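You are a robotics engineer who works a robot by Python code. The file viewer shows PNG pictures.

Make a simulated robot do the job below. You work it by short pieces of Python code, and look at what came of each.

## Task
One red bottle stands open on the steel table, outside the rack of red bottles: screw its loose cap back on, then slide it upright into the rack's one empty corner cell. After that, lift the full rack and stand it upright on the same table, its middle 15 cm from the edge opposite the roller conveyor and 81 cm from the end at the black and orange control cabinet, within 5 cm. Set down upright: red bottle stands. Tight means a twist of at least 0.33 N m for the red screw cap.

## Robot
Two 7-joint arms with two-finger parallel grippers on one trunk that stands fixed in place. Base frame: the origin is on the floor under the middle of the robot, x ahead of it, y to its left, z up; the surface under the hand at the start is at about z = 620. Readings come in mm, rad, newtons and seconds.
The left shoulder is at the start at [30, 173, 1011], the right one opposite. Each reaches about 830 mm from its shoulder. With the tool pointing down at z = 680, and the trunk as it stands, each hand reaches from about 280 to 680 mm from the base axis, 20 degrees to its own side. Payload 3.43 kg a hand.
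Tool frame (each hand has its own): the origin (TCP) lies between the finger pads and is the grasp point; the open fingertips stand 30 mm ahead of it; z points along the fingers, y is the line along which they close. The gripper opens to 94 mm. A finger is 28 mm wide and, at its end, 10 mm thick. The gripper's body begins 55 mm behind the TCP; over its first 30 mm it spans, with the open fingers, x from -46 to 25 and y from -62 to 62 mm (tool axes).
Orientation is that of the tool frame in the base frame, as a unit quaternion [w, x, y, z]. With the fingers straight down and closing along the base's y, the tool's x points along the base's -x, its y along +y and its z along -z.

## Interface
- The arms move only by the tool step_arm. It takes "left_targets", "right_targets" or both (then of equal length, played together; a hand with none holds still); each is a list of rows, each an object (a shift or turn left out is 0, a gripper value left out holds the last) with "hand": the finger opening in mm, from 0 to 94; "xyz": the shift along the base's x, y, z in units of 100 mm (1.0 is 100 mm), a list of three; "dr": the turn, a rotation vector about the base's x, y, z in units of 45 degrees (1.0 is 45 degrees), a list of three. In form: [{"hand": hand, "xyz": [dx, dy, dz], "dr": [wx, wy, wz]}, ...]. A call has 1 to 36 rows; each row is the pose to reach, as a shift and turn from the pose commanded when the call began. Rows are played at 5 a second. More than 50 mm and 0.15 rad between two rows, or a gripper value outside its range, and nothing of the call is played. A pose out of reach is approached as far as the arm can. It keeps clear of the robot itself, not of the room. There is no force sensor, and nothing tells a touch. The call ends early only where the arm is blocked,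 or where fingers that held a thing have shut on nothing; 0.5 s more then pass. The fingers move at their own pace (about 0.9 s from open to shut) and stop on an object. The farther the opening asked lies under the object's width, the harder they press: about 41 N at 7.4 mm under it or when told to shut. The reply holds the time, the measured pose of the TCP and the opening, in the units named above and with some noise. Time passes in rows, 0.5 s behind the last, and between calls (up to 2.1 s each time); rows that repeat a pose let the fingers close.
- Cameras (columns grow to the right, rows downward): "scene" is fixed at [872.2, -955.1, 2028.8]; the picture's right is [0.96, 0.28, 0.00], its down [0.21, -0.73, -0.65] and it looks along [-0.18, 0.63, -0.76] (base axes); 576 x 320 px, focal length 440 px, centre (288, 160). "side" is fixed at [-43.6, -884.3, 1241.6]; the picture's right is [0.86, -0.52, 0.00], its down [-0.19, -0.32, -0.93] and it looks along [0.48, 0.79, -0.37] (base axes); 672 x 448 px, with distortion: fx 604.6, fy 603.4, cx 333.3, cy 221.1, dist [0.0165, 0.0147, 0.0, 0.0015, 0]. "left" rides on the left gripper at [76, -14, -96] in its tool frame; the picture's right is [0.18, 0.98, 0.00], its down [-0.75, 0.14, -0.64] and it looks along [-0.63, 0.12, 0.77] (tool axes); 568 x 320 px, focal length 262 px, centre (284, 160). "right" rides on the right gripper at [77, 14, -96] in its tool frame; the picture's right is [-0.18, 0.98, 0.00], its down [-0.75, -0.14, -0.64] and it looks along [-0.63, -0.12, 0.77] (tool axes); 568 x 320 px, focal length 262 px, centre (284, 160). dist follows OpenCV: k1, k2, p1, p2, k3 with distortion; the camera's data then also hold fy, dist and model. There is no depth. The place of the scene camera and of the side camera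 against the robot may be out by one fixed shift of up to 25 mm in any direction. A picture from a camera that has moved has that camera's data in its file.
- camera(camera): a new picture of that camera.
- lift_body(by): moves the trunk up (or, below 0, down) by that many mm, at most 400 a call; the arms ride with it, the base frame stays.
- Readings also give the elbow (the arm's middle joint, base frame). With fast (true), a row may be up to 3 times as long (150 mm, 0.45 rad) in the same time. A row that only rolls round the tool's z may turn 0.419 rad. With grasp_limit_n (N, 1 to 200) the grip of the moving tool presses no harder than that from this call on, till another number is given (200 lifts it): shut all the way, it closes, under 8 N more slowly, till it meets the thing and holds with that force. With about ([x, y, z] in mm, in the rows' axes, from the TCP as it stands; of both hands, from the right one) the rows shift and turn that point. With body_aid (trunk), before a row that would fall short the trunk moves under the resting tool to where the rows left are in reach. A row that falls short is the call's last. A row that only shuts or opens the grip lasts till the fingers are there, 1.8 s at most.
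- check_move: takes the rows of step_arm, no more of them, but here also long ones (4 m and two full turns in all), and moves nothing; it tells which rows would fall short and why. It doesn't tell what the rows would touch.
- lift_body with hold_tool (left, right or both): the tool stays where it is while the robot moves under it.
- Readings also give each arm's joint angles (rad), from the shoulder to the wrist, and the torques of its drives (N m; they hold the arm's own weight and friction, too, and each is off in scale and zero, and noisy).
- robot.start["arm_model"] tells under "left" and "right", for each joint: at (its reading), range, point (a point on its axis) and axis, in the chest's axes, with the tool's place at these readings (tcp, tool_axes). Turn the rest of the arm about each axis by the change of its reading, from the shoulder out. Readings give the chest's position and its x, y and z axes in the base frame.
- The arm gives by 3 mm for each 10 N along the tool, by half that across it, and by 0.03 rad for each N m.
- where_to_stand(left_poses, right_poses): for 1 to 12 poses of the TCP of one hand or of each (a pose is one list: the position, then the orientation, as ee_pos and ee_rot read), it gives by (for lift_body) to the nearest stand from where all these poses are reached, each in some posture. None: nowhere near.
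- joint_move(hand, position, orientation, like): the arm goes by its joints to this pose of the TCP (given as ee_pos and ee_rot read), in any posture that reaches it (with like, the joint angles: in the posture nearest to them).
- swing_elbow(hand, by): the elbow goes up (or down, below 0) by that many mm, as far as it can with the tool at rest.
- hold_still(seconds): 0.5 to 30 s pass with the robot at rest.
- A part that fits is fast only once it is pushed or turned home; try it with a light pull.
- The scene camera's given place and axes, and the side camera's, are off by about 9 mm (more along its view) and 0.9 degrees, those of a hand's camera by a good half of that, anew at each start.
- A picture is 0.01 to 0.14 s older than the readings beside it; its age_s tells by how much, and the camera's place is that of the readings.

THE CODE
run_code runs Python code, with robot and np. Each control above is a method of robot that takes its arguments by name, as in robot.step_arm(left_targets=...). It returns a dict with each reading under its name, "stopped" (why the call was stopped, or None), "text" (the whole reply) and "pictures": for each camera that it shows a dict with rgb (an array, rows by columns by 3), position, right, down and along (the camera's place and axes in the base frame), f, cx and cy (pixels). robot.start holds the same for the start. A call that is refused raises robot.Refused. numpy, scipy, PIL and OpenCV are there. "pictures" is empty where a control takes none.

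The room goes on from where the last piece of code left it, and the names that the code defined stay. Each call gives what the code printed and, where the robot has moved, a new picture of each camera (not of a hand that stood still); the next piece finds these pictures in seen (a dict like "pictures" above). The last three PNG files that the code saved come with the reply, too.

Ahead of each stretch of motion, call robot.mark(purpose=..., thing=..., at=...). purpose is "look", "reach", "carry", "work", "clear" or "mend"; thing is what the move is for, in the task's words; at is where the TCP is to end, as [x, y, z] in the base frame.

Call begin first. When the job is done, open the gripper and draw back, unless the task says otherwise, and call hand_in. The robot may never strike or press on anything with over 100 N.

Request:
begin()

```text
The code runs in /workdir/runs/start0.
time: 0.0
left_ee_pos: [437.4, 202.2, 1070.7]
left_ee_rot: [0.001, 0.0, 1.0, -0.001]
left_width: 94.1
left_joint angles: [-0.211, 0.26, -0.07, 1.58, -0.335, 1.367, 0.223]
left_joint torques: [-5.43, -10.83, 2.21, -3.93, -0.01, 0.07, 0.06]
left_elbow: [147.1, 254.9, 1303.5]
right_ee_pos: [550.4, -135.8, 1084.3]
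right_ee_rot: [0.0, -0.001, 1.0, 0.0]
right_width: 93.8
right_joint angles: [-0.265, 0.71, -0.038, 0.894, -0.316, 1.62, 0.234]
right_joint torques: [-6.08, -16.45, 0.13, -5.34, 0.01, -0.01, -0.03]
right_elbow: [258.9, -192.1, 1241.1]
trunk travel left (down, up): [-128.0, 282.0]
chest position: [-0.4, 0.2, 1010.6]
chest axes: [[1.0, 0.0, 0.0], [0.0, 1.0, 0.0], [0.0, 0.0, 1.0]]
at 0 s; pictures: scene, right, left, side
```

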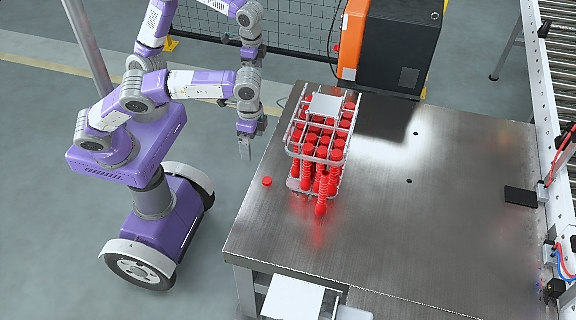

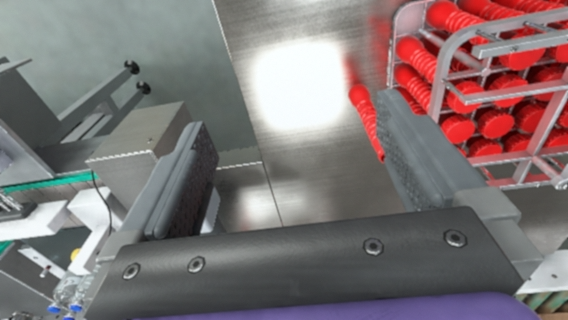

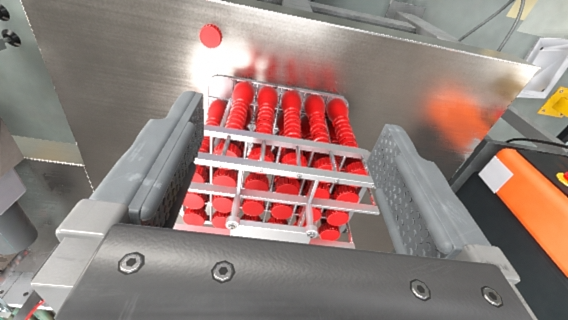

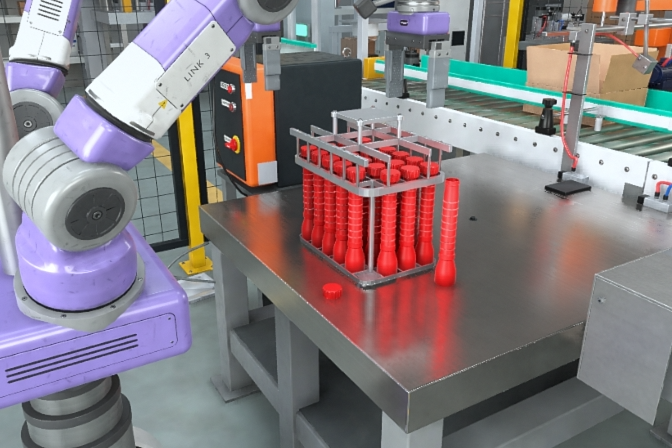

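```python
from PIL import Image
import cv2
S=robot.start
print(S.keys())
for k,p in S['pictures'].items():
    print(k,{a:(b if a!='rgb' else b.shape) for a,b in p.items()})
print(S['arm_model'])
def crop(p,box,s,name):
    im=Image.fromarray(p['rgb'] if isinstance(p,dict) else p).crop(box)
    im=im.resize((im.width*s,im.height*s),Image.BICUBIC); im.save(name)
P0=S['pictures']
crop(P0['side'],(270,90,490,320),5,'a.png')
crop(P0['scene'],(240,70,390,240),6,'b.png')
crop(P0['left'],(160,0,400,260),4,'c.png')
```

```text
dict_keys(['stopped', 'text', 'time', 'left_ee_pos', 'left_ee_rot', 'left_width', 'left_joint angles', 'left_joint torques', 'left_elbow', 'right_ee_pos', 'right_ee_rot', 'right_width', 'right_joint angles', 'right_joint torques', 'right_elbow', 'trunk travel left (down, up)', 'chest position', 'chest axes', 'pictures', 'arm_model'])
scene {'position': array([ 872.2, -955.1, 2028.8]), 'right': array([0.9613, 0.2756, 0.    ]), 'down': array([ 0.2093, -0.7299, -0.6507]), 'along': array([-0.1793,  0.6255, -0.7593]), 'f': 439.6, 'cx': 288.0, 'cy': 160.0, 'age_s': 0.077, 'rgb': (320, 576, 3)}
right {'position': array([ 473.7, -120.7, 1178.9]), 'right': array([ 1.842e-01,  9.829e-01, -3.000e-04]), 'down': array([ 0.7541, -0.1412,  0.6414]), 'along': array([ 0.6304, -0.1183, -0.7672]), 'f': 262.5, 'cx': 284.0, 'cy': 160.0, 'age_s': 0.078, 'rgb': (320, 568, 3)}
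left {'position': array([ 362.3,  186.7, 1167.6]), 'right': array([-0.1837,  0.983 ,  0.0016]), 'down': array([0.7544, 0.14  , 0.6414]), 'along': array([ 0.6302,  0.1191, -0.7672]), 'f': 262.5, 'cx': 284.0, 'cy': 160.0, 'age_s': 0.086, 'rgb': (320, 568, 3)}
side {'position': array([ -43.6, -884.3, 1241.6]), 'right': array([ 0.8564, -0.5163,  0.    ]), 'down': array([-0.1927, -0.3196, -0.9278]), 'along': array([ 0.479 ,  0.7945, -0.3732]), 'f': 604.6, 'cx': 333.3, 'cy': 221.1, 'fy': 603.4, 'dist': array([0.0165, 0.0147, 0.    , 0.0015, 0.    ]), 'model': 'radial', 'age_s': 0.069, 'rgb': (448, 672, 3)}
{'left': {'at': [-0.21136, 0.25936, -0.06912, 1.57935, -0.33563, 1.36729, 0.22323], 'range': [[-2.25147, 2.25147], [-1.46608, 2.05949], [-2.56563, 2.56563], [0.03491, 2.56563], [-2.86234, 2.86234], [-2.00713, 2.00713], [-3.00197, 3.00197]], 'point': [[30.0, 119.2, -148.5], [30.0, 173.4, 0.0], [54.3, 200.6, 89.6], [144.8, 256.4, 291.8], [245.0, 245.7, 305.4], [438.2, 201.8, 264.5], [438.2, 201.8, 194.5]], 'axis': [[0.0, 0.3429, 0.9394], [0.2097, 0.9185, -0.3353], [-0.2507, -0.2809, -0.9264], [0.144, 0.9355, -0.3226], [-0.9551, 0.2167, 0.2021], [0.2212, 0.9752, 0.0], [0.0, 0.0, 1.0]], 'slides': [False, False, False, False, False, False, False], 'tcp': [438.3, 201.8, 59.5], 'tool_axes': [[-1.0, -0.0001, 0.0], [-0.0001, 1.0, 0.0], [0.0, 0.0, -1.0]]}, 'right': {'at': [-0.26581, 0.71087, -0.03805, 0.89378, -0.31538, 1.61949, 0.23335], 'range': [[-2.25147, 2.25147], [-1.46608, 2.05949], [-2.56563, 2.56563], [0.03491, 2.56563], [-2.86234, 2.86234], [-2.00713, 2.00713], [-3.00197, 3.00197]], 'point': [[30.0, -119.2, -148.5], [30.0, -173.4, 0.0], [90.9, -183.0, 74.5], [259.3, -192.0, 228.7], [352.7, -181.1, 267.0], [549.4, -134.3, 276.9], [549.4, -134.3, 206.9]], 'axis': [[0.0, 0.3429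, -0.9394], [-0.2626, 0.9064, 0.3309], [0.6296, -0.0989, 0.7706], [-0.2346, 0.9214, 0.3099], [0.9717, 0.231, 0.0488], [-0.2313, 0.9729, 0.0], [0.0, 0.0, -1.0]], 'slides': [False, False, False, False, False, False, False], 'tcp': [549.4, -134.3, 71.9], 'tool_axes': [[-1.0, -0.0001, 0.0], [-0.0001, 1.0, 0.0], [0.0, 0.0, -1.0]]}}
at 0 s; pictures: a.png, b.png, c.png
```

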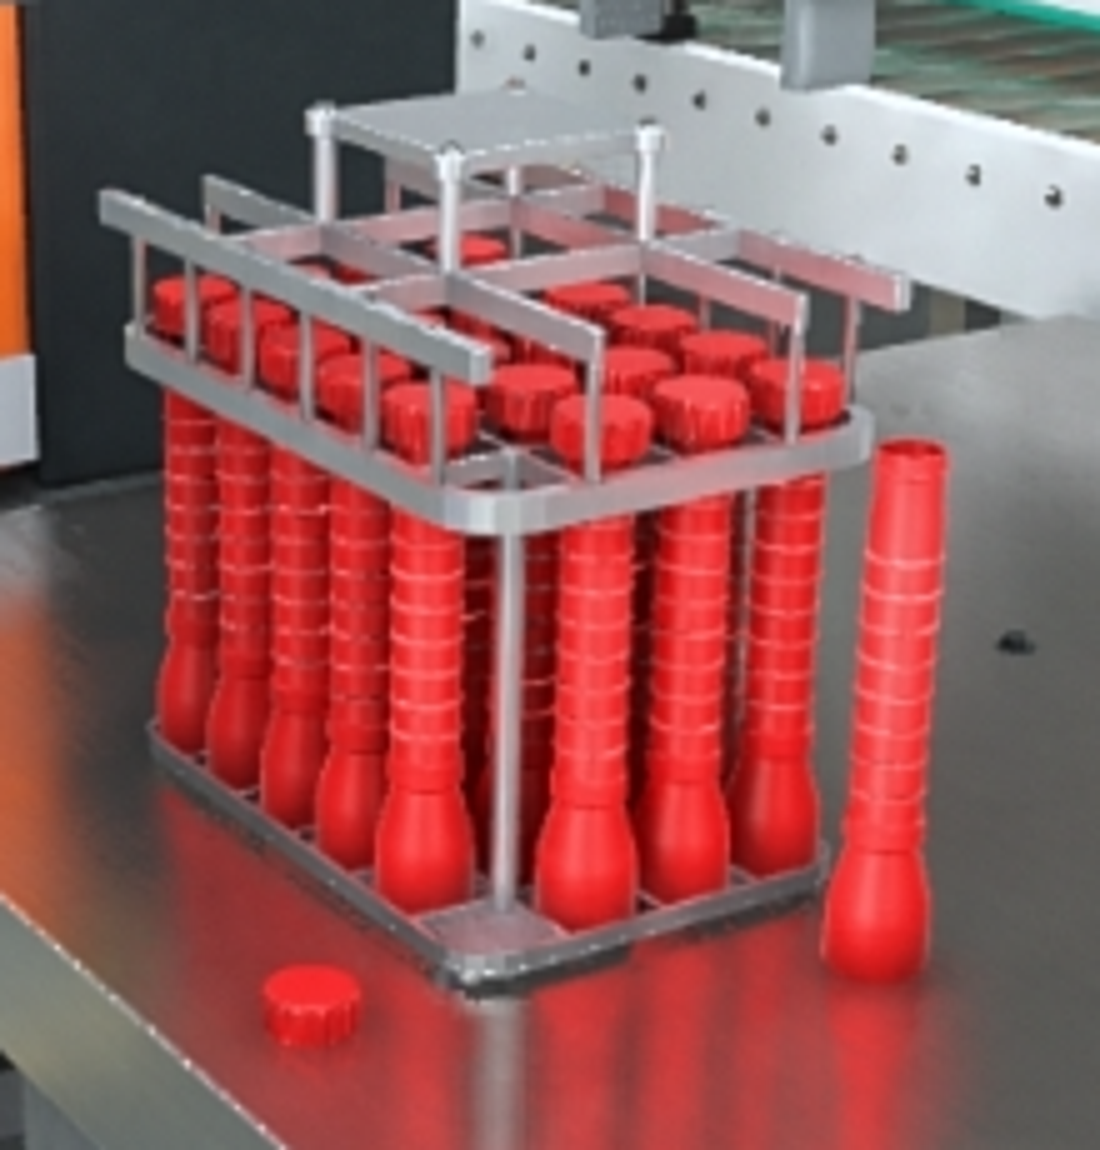

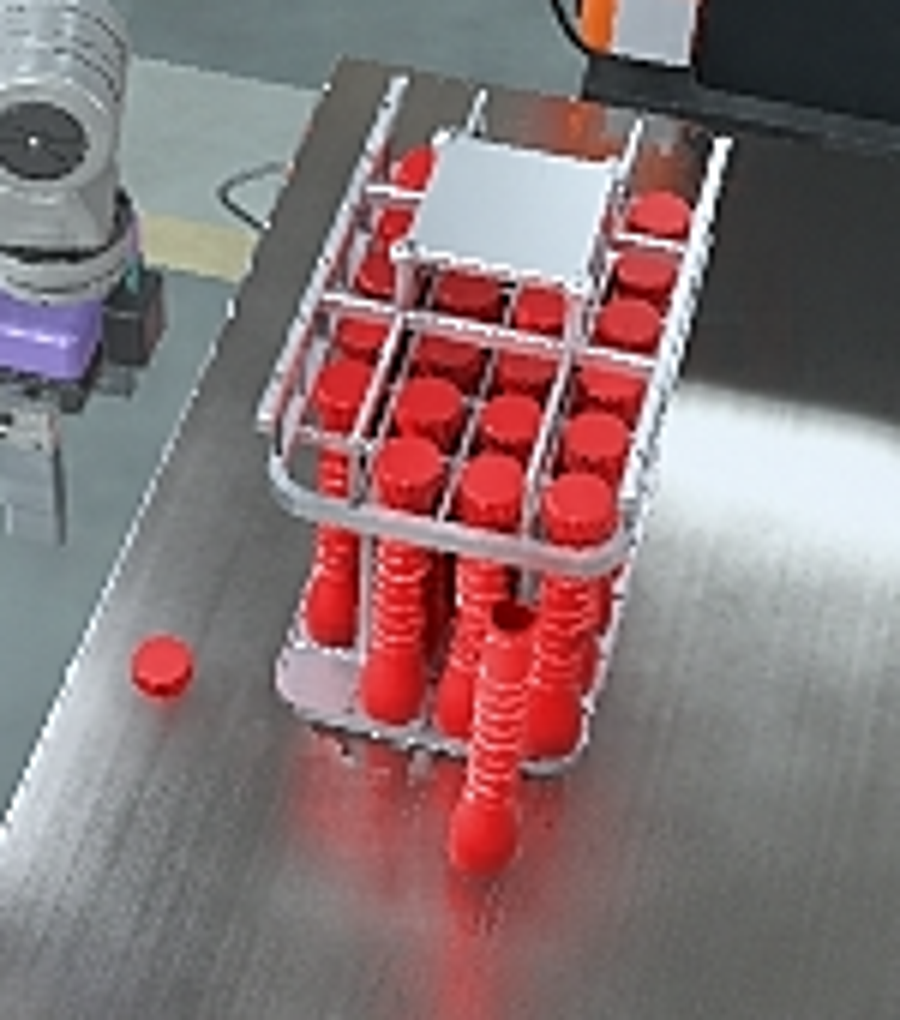

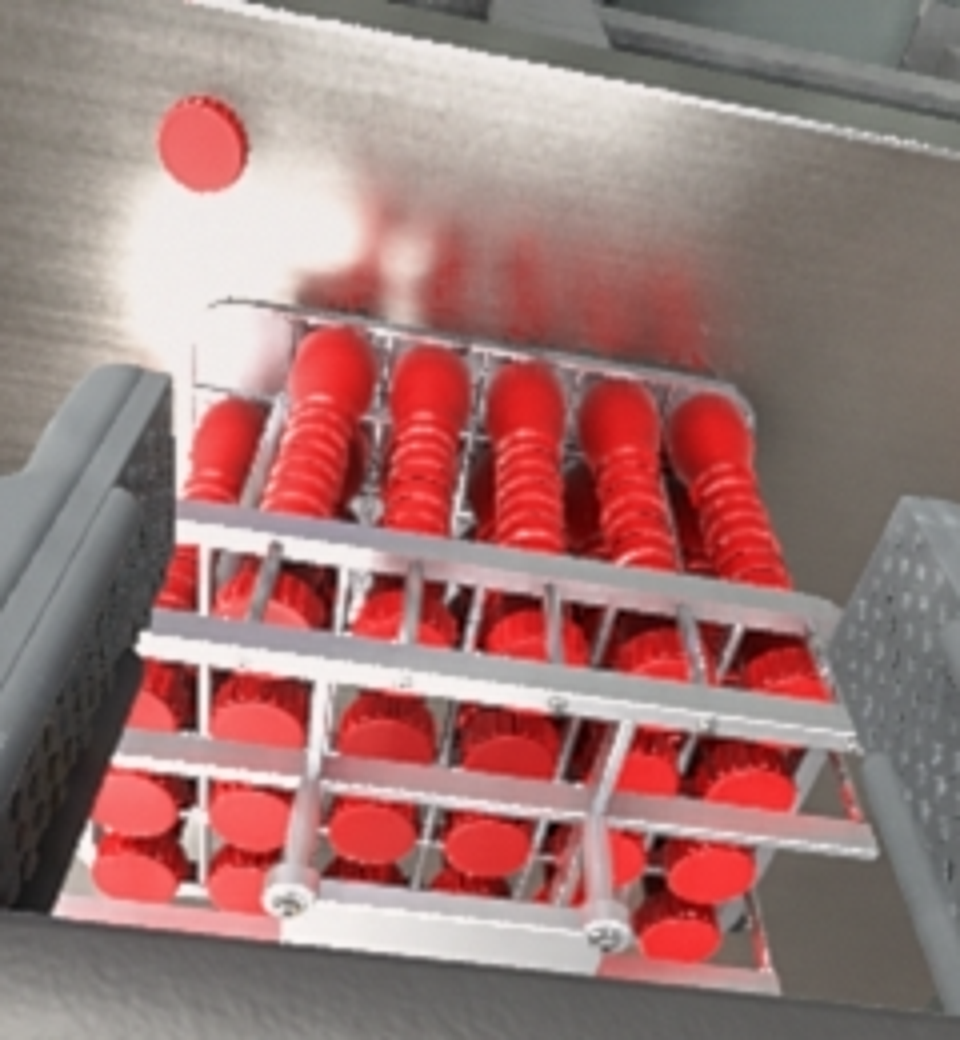

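```python
from scipy.spatial.transform import Rotation as Rot
from scipy.optimize import least_squares
def snap(c,n=6):
    ims=[]
    for i in range(n):
        r=robot.camera(camera=c); p=r['pictures'][c]; ims.append(p)
    q=dict(ims[-1]); q['rgb']=np.clip(np.mean([i['rgb'].astype(float) for i in ims],0)+.5,0,255).astype(np.uint8)
    for k in ('position','right','down','along'): q[k]=np.mean([i[k] for i in ims],0)
    q['r']={k:v for k,v in r.items() if k!='pictures'}
    return q
def Kd(p):
    K=np.array([[p['f'],0,p['cx']],[0,p.get('fy',p['f']),p['cy']],[0,0,1.]]); d=np.array(p.get('dist',np.zeros(5)),float)
    return K,d
def Rm(p): return np.array([p['right'],p['down'],p['along']],float)
def ray(p,uv):
    K,d=Kd(p); n=cv2.undistortPoints(np.array([[uv]],float),K,d)[0,0]
    v=Rm(p).T@np.array([n[0],n[1],1]); return np.array(p['position'],float),v/np.linalg.norm(v)
def onz(p,uv,z):
    o,v=ray(p,uv); return o+v*(z-o[2])/v[2]
def proj(p,X):
    X=np.atleast_2d(np.array(X,float)); K,d=Kd(p)
    c=(X-p['position'])@Rm(p).T
    return cv2.projectPoints(c,np.zeros(3),np.zeros(3),K,d)[0][:,0]
def tri(*obs):
    A=np.zeros((3,3));b=np.zeros(3)
    for p,uv in obs:
        o,v=ray(p,uv);M=np.eye(3)-np.outer(v,v);A+=M;b+=M@o
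    X=np.linalg.solve(A,b)
    return X,[np.round(proj(p,X)[0]-uv,1) for p,uv in obs]
def gcrop(p,box,s,name,pts=None,step=10,lines=None):
    im=np.array(Image.fromarray(p['rgb']).crop(box).resize(((box[2]-box[0])*s,(box[3]-box[1])*s),Image.LANCZOS))
    f=lambda u,v:(int(round((u+.5-box[0])*s-.5)),int(round((v+.5-box[1])*s-.5)))
    for u in range((box[0]//step+1)*step,box[2],step):
        x=f(u,0)[0]; cv2.line(im,(x,0),(x,8),(255,255,0),1); cv2.putText(im,str(u),(x-12,20),0,.4,(255,255,0),1)
    for v in range((box[1]//step+1)*step,box[3],step):
        y=f(0,v)[1]; cv2.line(im,(0,y),(8,y),(255,255,0),1); cv2.putText(im,str(v),(10,y+4),0,.4,(255,255,0),1)
    if pts is not None:
        for u,v in proj(p,pts): cv2.circle(im,f(u,v),2,(0,255,0),-1)
    if lines is not None:
        for L in lines:
            q=np.array([f(u,v) for u,v in proj(p,L)],np.int32); cv2.polylines(im,[q],False,(0,255,255),1,cv2.LINE_AA)
    Image.fromarray(im).save(name)
np.set_printoptions(precision=3,suppress=True,linewidth=150)
A0={c:snap(c) for c in ('scene','side','left','right')}
print(A0['side']['r'])
gcrop(A0['scene'],(200,50,576,320),4,'a.png',step=20)
gcrop(A0['side'],(180,80,672,448),3,'b.png',step=20)
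gcrop(A0['right'],(320,0,568,210),5,'c.png')
```

```text
{'stopped': None, 'text': 'taken', 'taken': ''}
at 0 s; pictures: a.png, b.png, c.png
```

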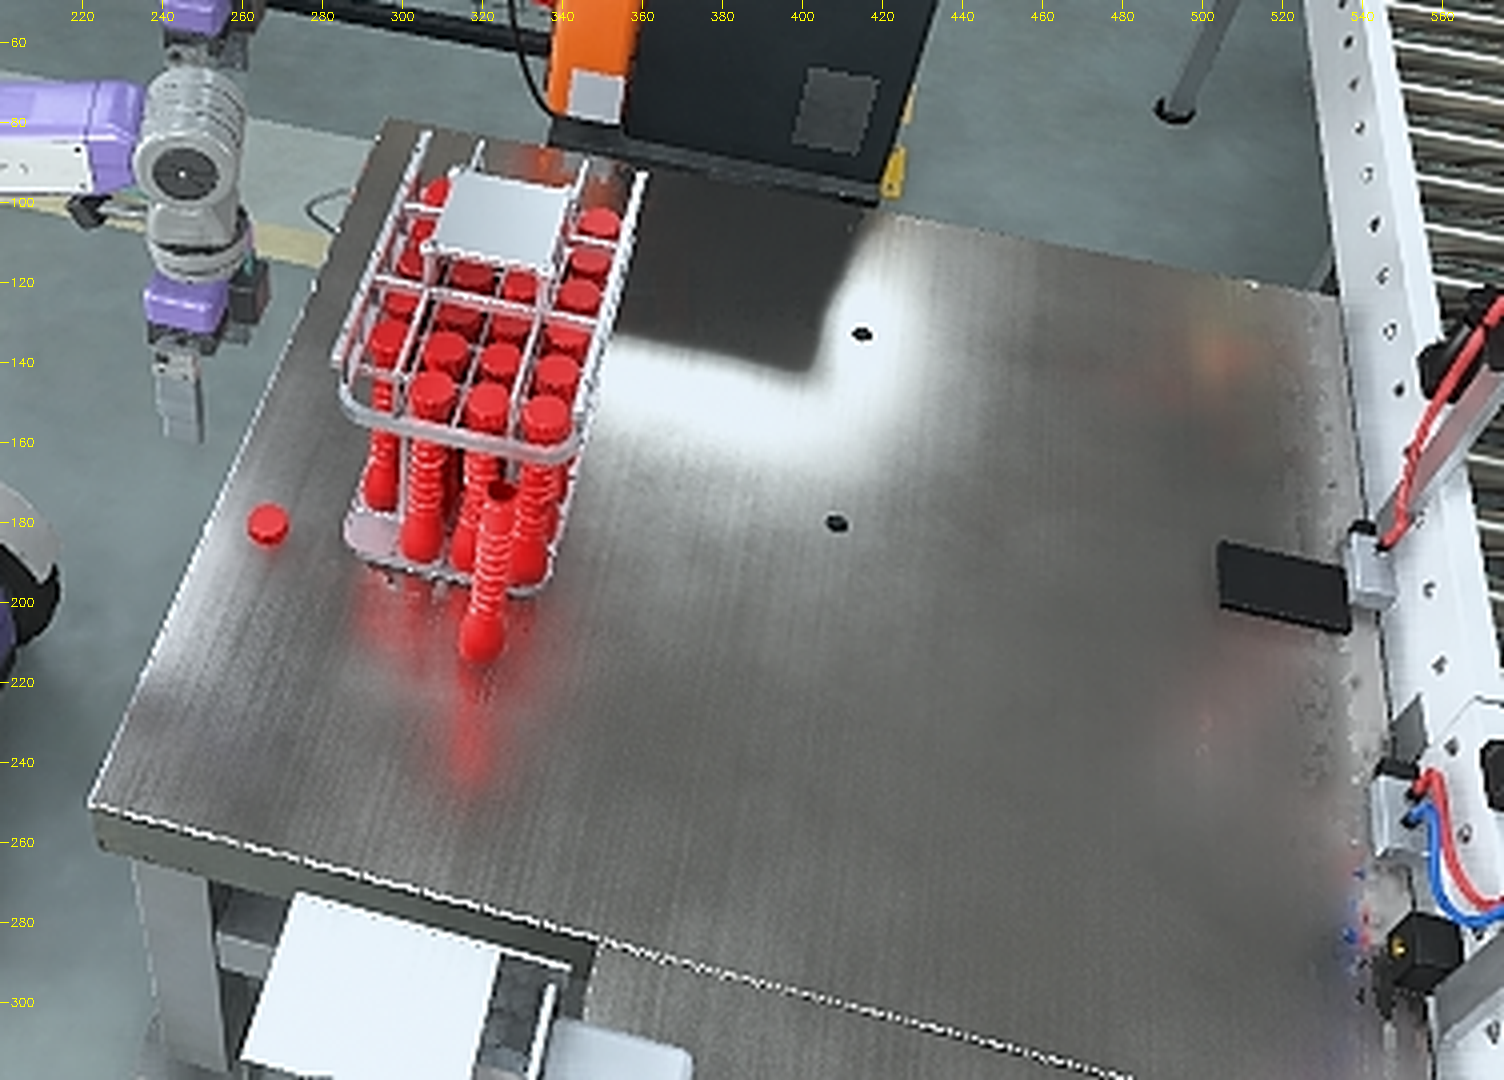

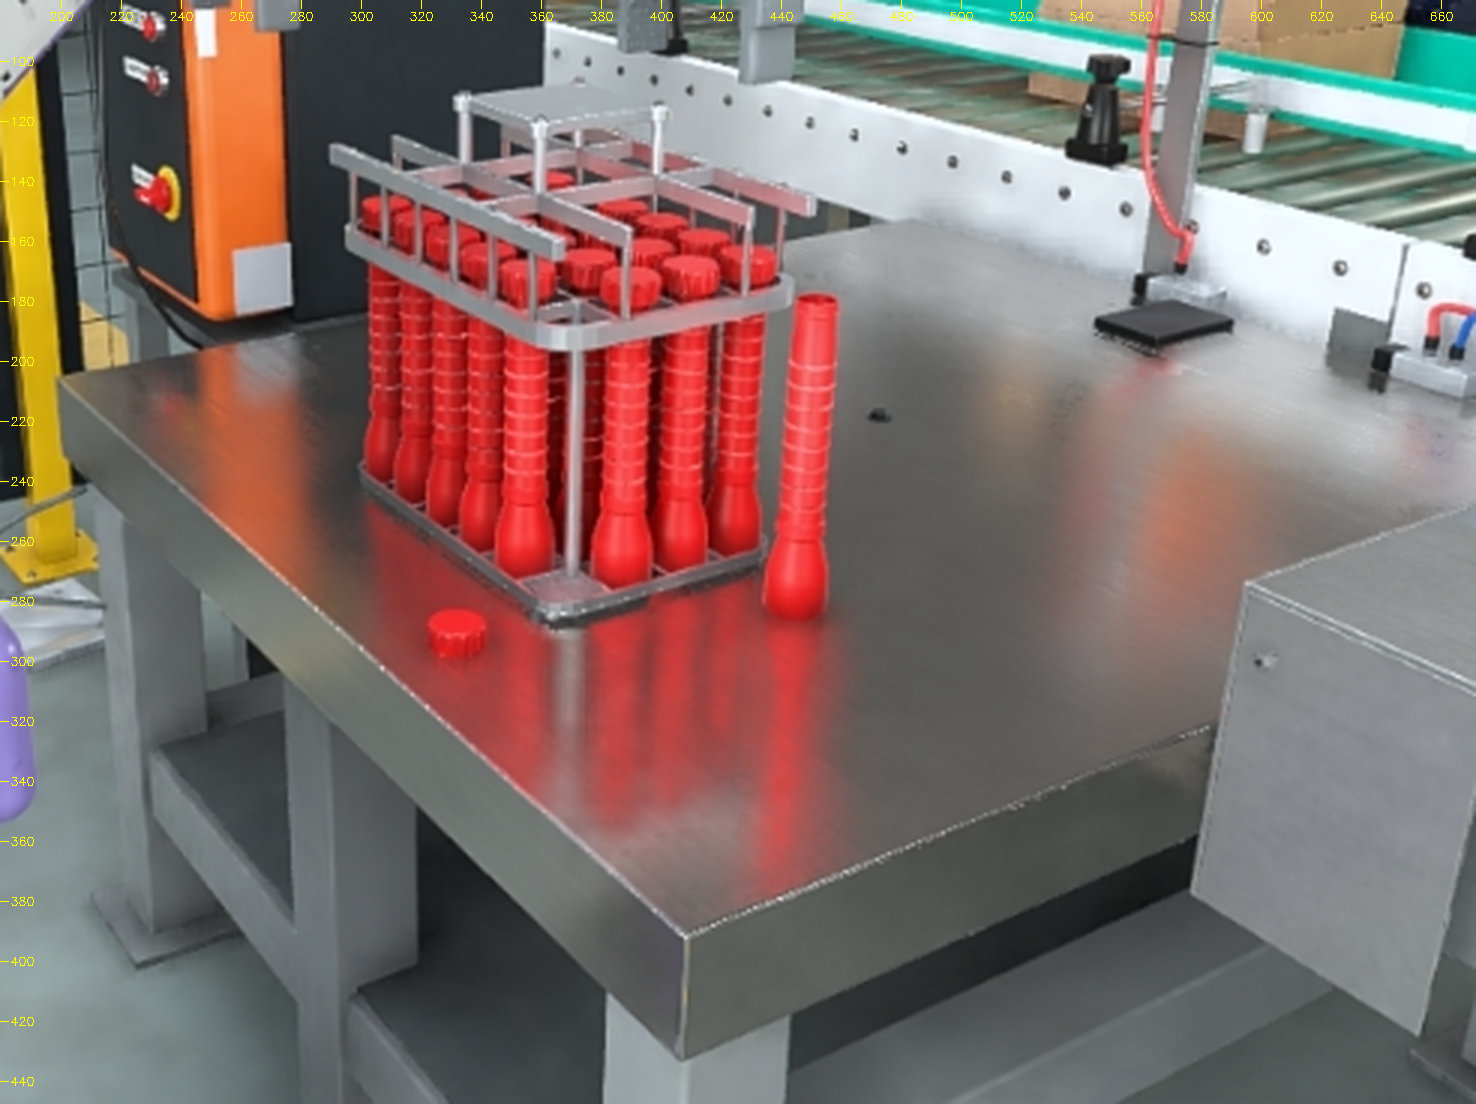

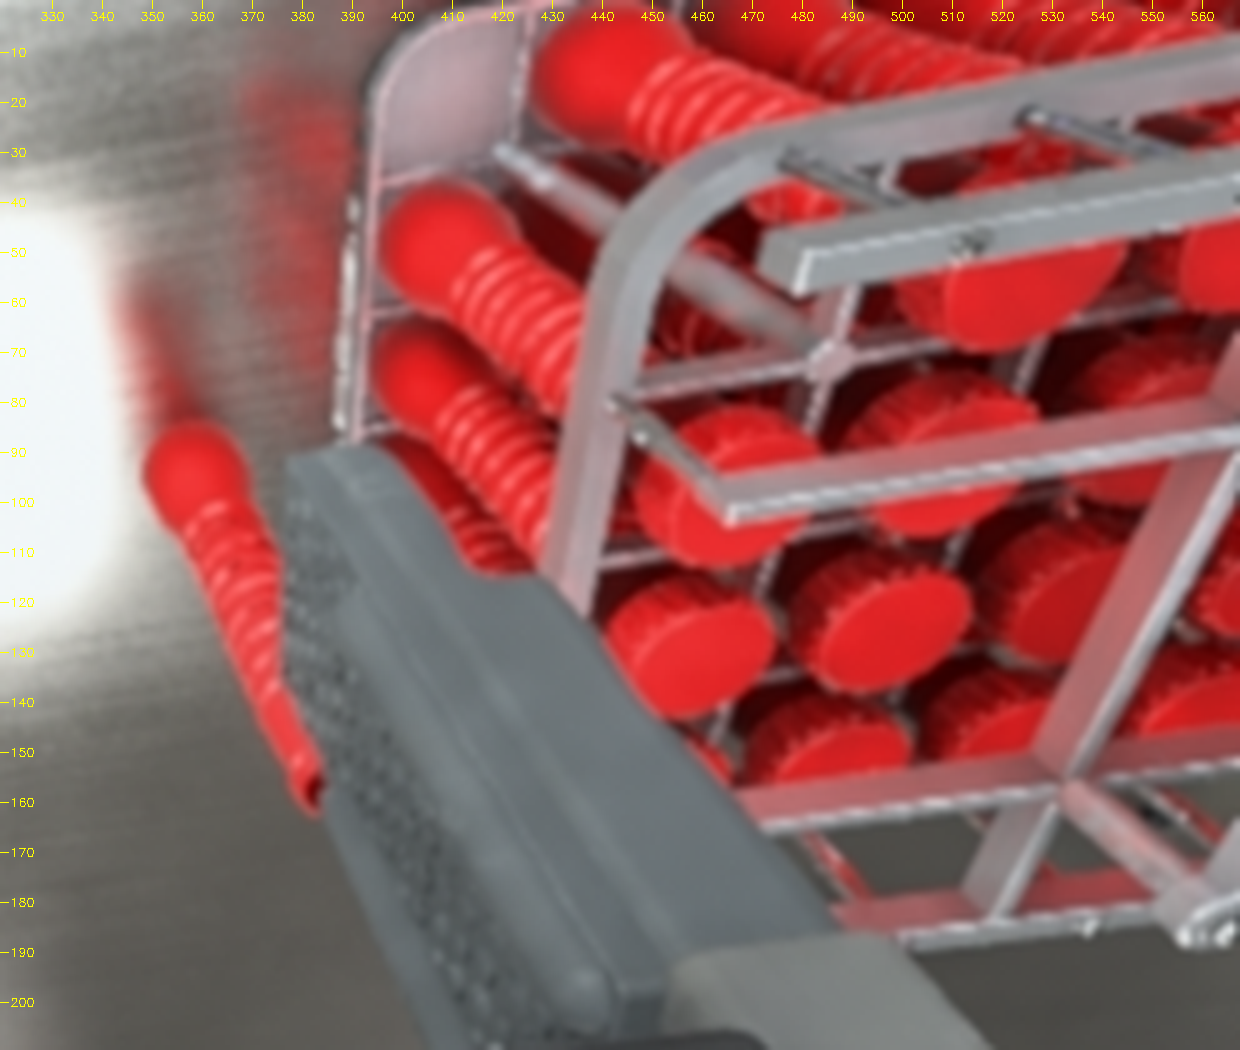

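```python
gcrop(A0['scene'],(255,72,370,222),8,'a.png')
gcrop(A0['side'],(280,95,470,215),8,'b.png')
gcrop(A0['left'],(170,10,400,260),5,'c.png')
sc,sd,lf,rt=[A0[c] for c in ('scene','side','left','right')]
print('corner',tri((sc,(221.7,250)),(sd,(408,391.7))))
print('corner2',tri((sc,(295.5,79.2)),(sd,(199.7,206))))
print('cap',tri((sc,(266.5,179.7)),(sd,(332,287.5))),tri((sc,(266.5,179.7)),(sd,(332,287.5)),(lf,(210,36.5))))
print('top',tri((sc,(325,172.3)),(sd,(452,179.6))))
```

```text
corner (array([ 442.389, -292.385,  659.712]), [array([0.1, 1.1]), array([-1.8, -1.7])])
corner2 (array([448.603, 670.057, 657.327]), [array([0.9, 2. ]), array([-2.8, -2.6])])
cap (array([502.686,  34.899, 672.878]), [array([0.4, 1.4]), array([-2.1, -1.9])]) (array([511.837,  65.104, 651.16 ]), [array([ 5.1, -0.5]), array([-5.8,  0.4]), array([-7.5, -6.4])])
top (array([738.021, -30.969, 877.281]), [array([0.4, 1.6]), array([-2.1, -1.9])])
at 0 s; pictures: a.png, b.png, c.png
```

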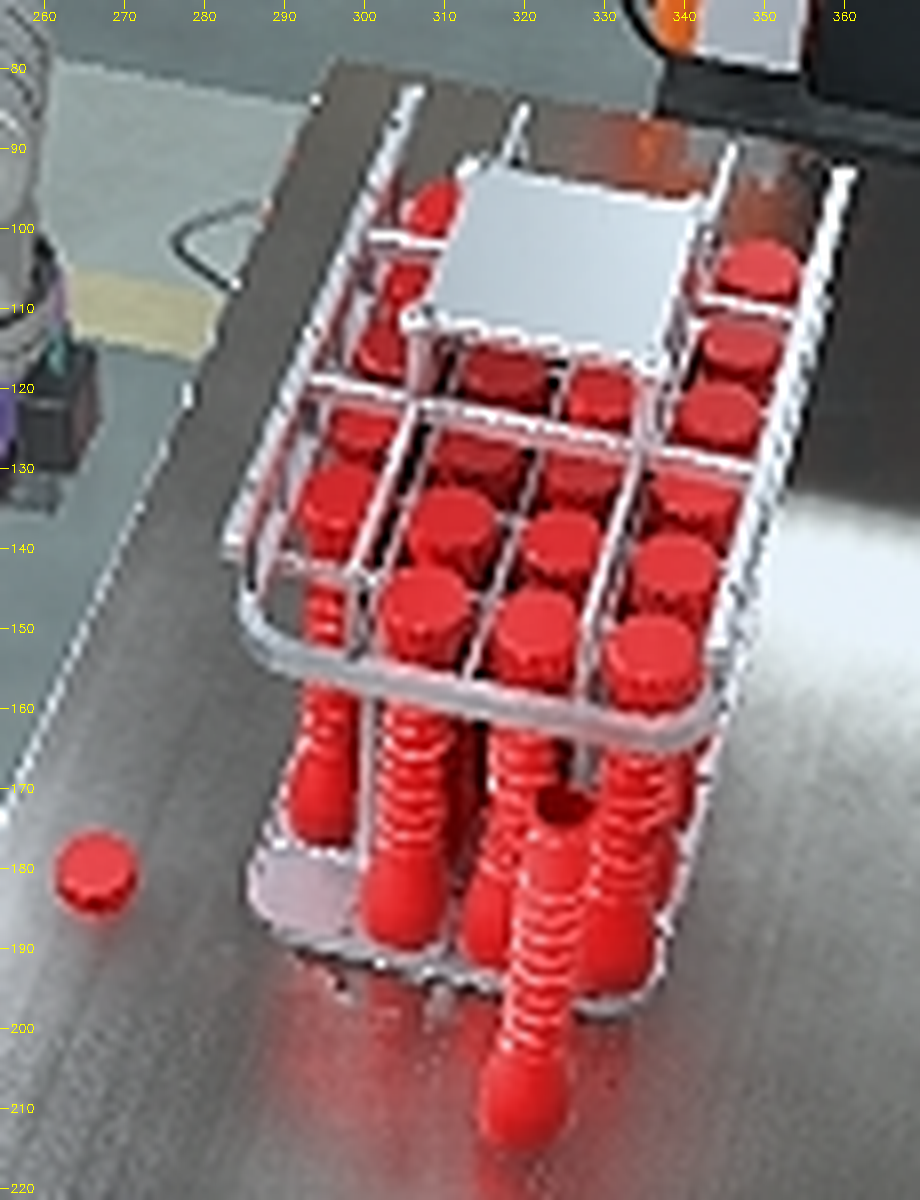

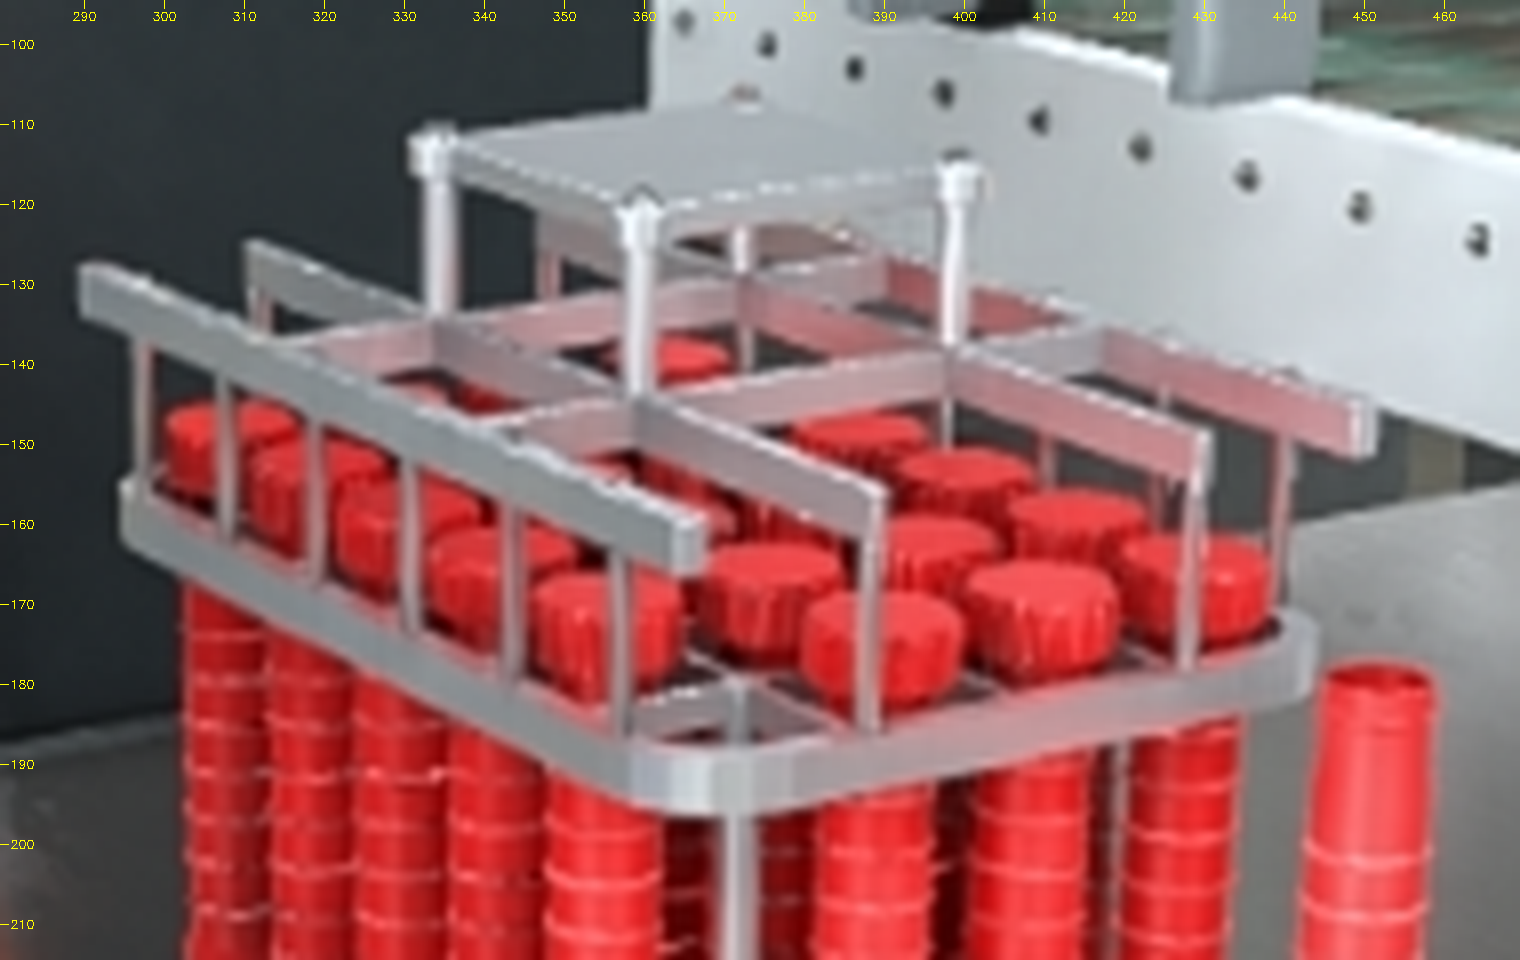

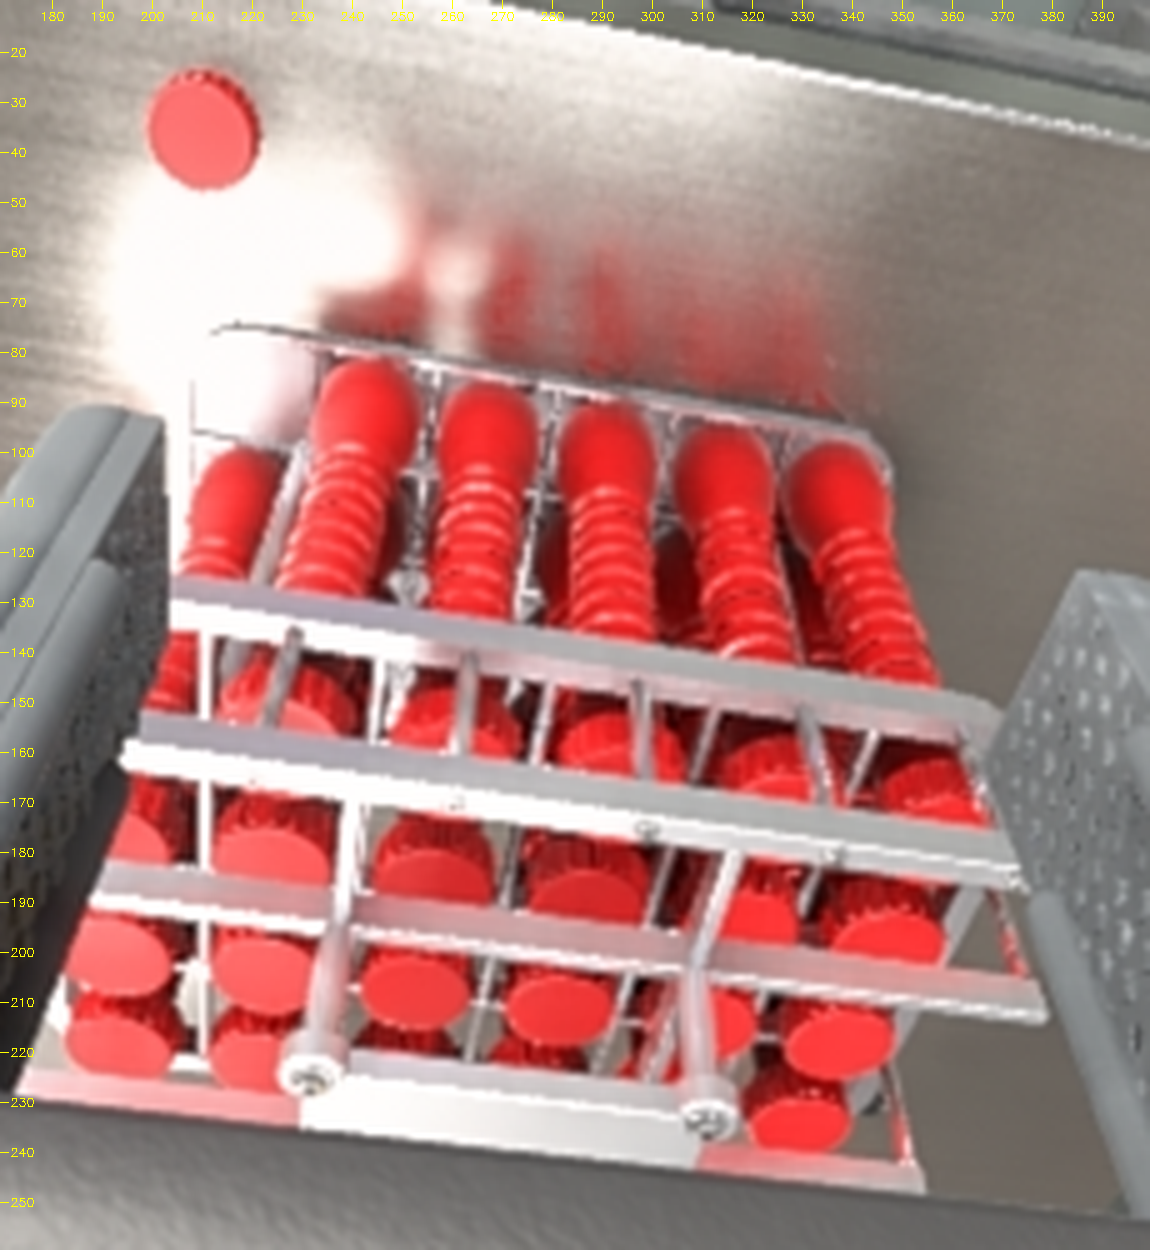

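```python
def q2R(q): return Rot.from_quat([q[1],q[2],q[3],q[0]]).as_matrix()
def R2q(R):
    q=Rot.from_matrix(R).as_quat(); return [q[3],q[0],q[1],q[2]]
def fing(pos,q,w):
    R=q2R(q);L=[]
    for s in (-1,1):
        c=np.array([[-14,s*w/2,30],[14,s*w/2,30],[14,s*(w/2+10),30],[-14,s*(w/2+10),30],[-14,s*w/2,30]])
        L.append(c@R.T+pos)
    return L
FL=fing(np.array(S['left_ee_pos']),S['left_ee_rot'],94);FR=fing(np.array(S['right_ee_pos']),S['right_ee_rot'],94)
gcrop(sd,(230,0,470,125),6,'a.png',lines=FL+FR)
gcrop(sc,(210,20,290,170),7,'b.png',lines=FL+FR)
gcrop(lf,(0,0,568,320),2,'c1.png',lines=FL,step=20);gcrop(rt,(0,0,568,320),2,'c2.png',lines=FR,step=20)
Image.fromarray(np.vstack([np.array(Image.open('c1.png')),np.array(Image.open('c2.png'))])).save('c.png')
import os; os.remove('c1.png');os.remove('c2.png')
```

```text
at 0 s; pictures: a.png, b.png, c.png
```

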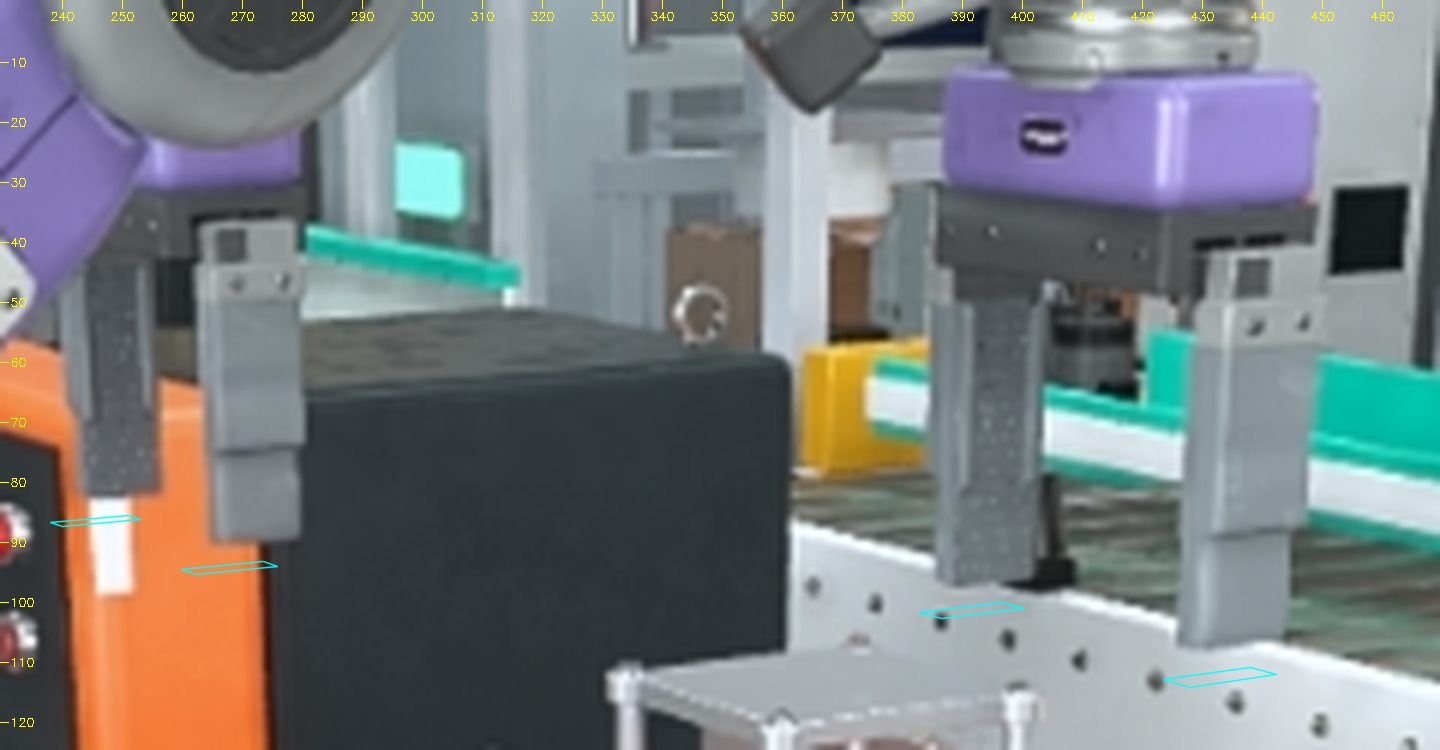

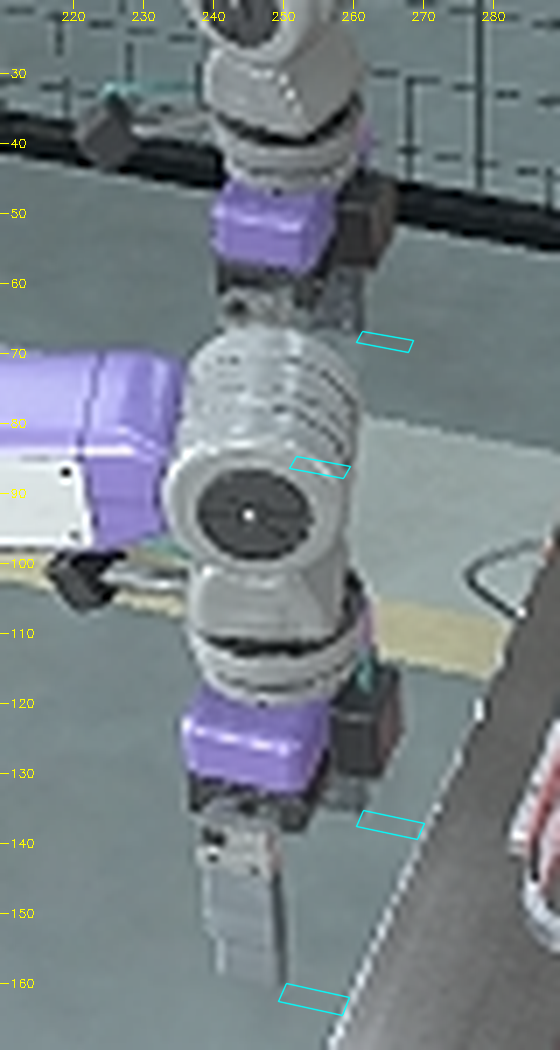

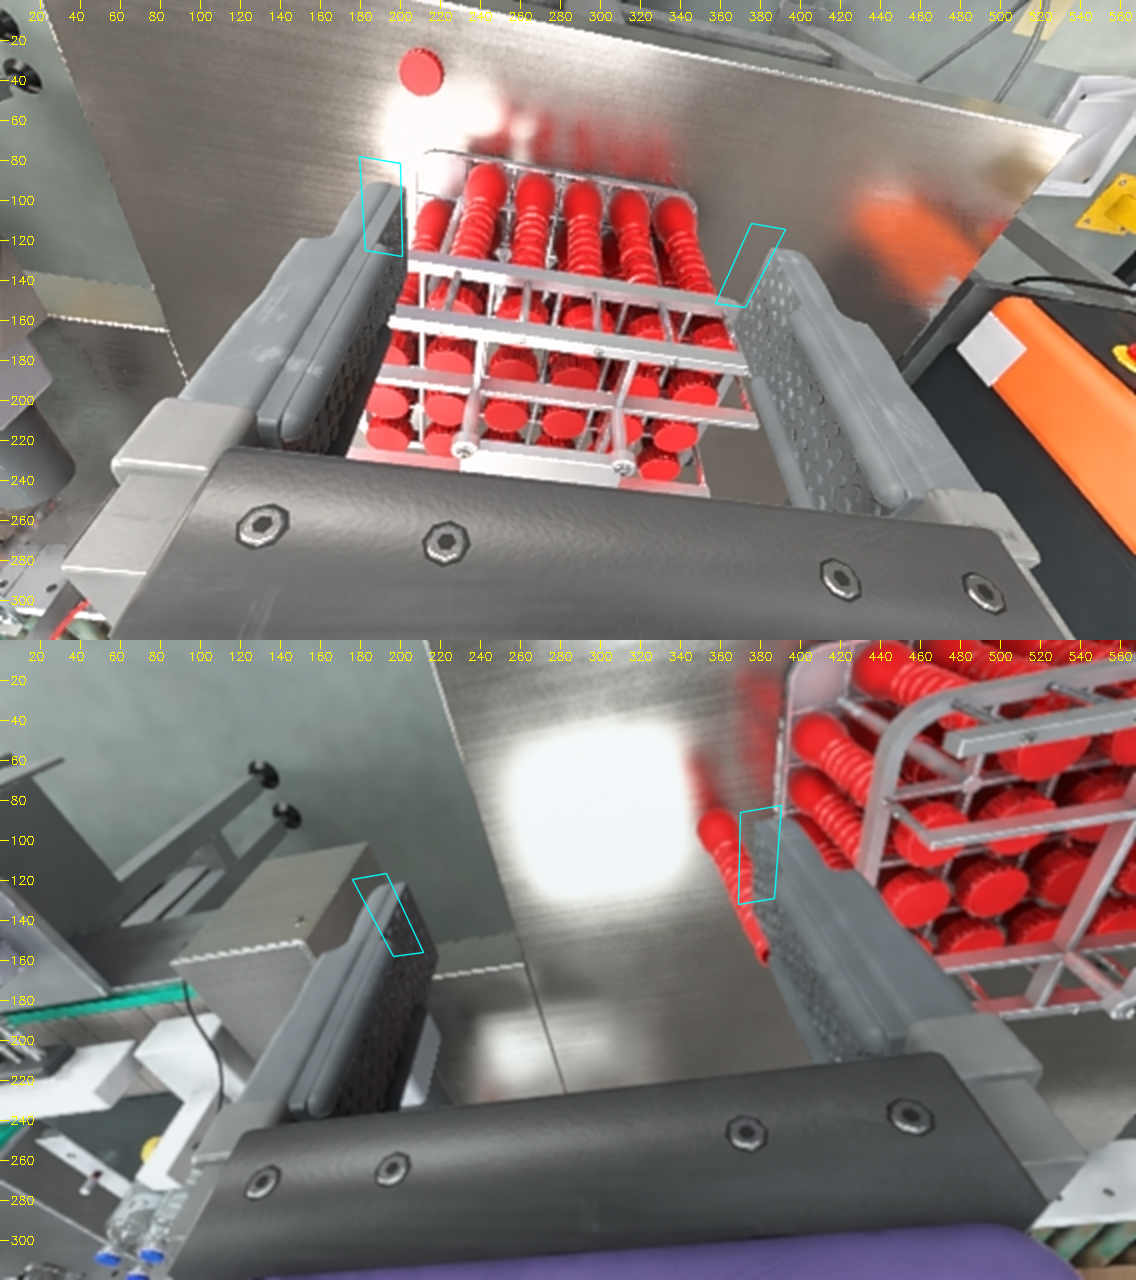

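```python
def mont(items,name,cols=2):
    ims=[]
    for it in items:
        p,box,s=it[:3]; kw=it[3] if len(it)>3 else {}
        gcrop(p,box,s,'/tmp/_t.bmp',**kw); ims.append(np.array(Image.open('/tmp/_t.bmp')))
    h=max(i.shape[0] for i in ims);w=max(i.shape[1] for i in ims)
    rows=-(-len(ims)//cols);M=np.zeros((rows*h,cols*w,3),np.uint8)
    for k,i in enumerate(ims): M[(k//cols)*h:(k//cols)*h+i.shape[0],(k%cols)*w:(k%cols)*w+i.shape[1]]=i
    Image.fromarray(M).save(name)
mont([(lf,(160,80,230,150),8),(lf,(350,110,420,180),8),(rt,(165,110,235,180),8),(rt,(355,75,425,145),8)],'a.png')
mont([(lf,(90,225,530,320),3),(rt,(90,205,530,300),3)],'b.png',cols=1)
mont([(lf,(480,30,568,130),6),(lf,(10,130,110,210),6),(rt,(220,120,320,230),5),(sc,(330,260,420,320),6)],'c.png')
```

```text
at 0 s; pictures: a.png, b.png, c.png
```

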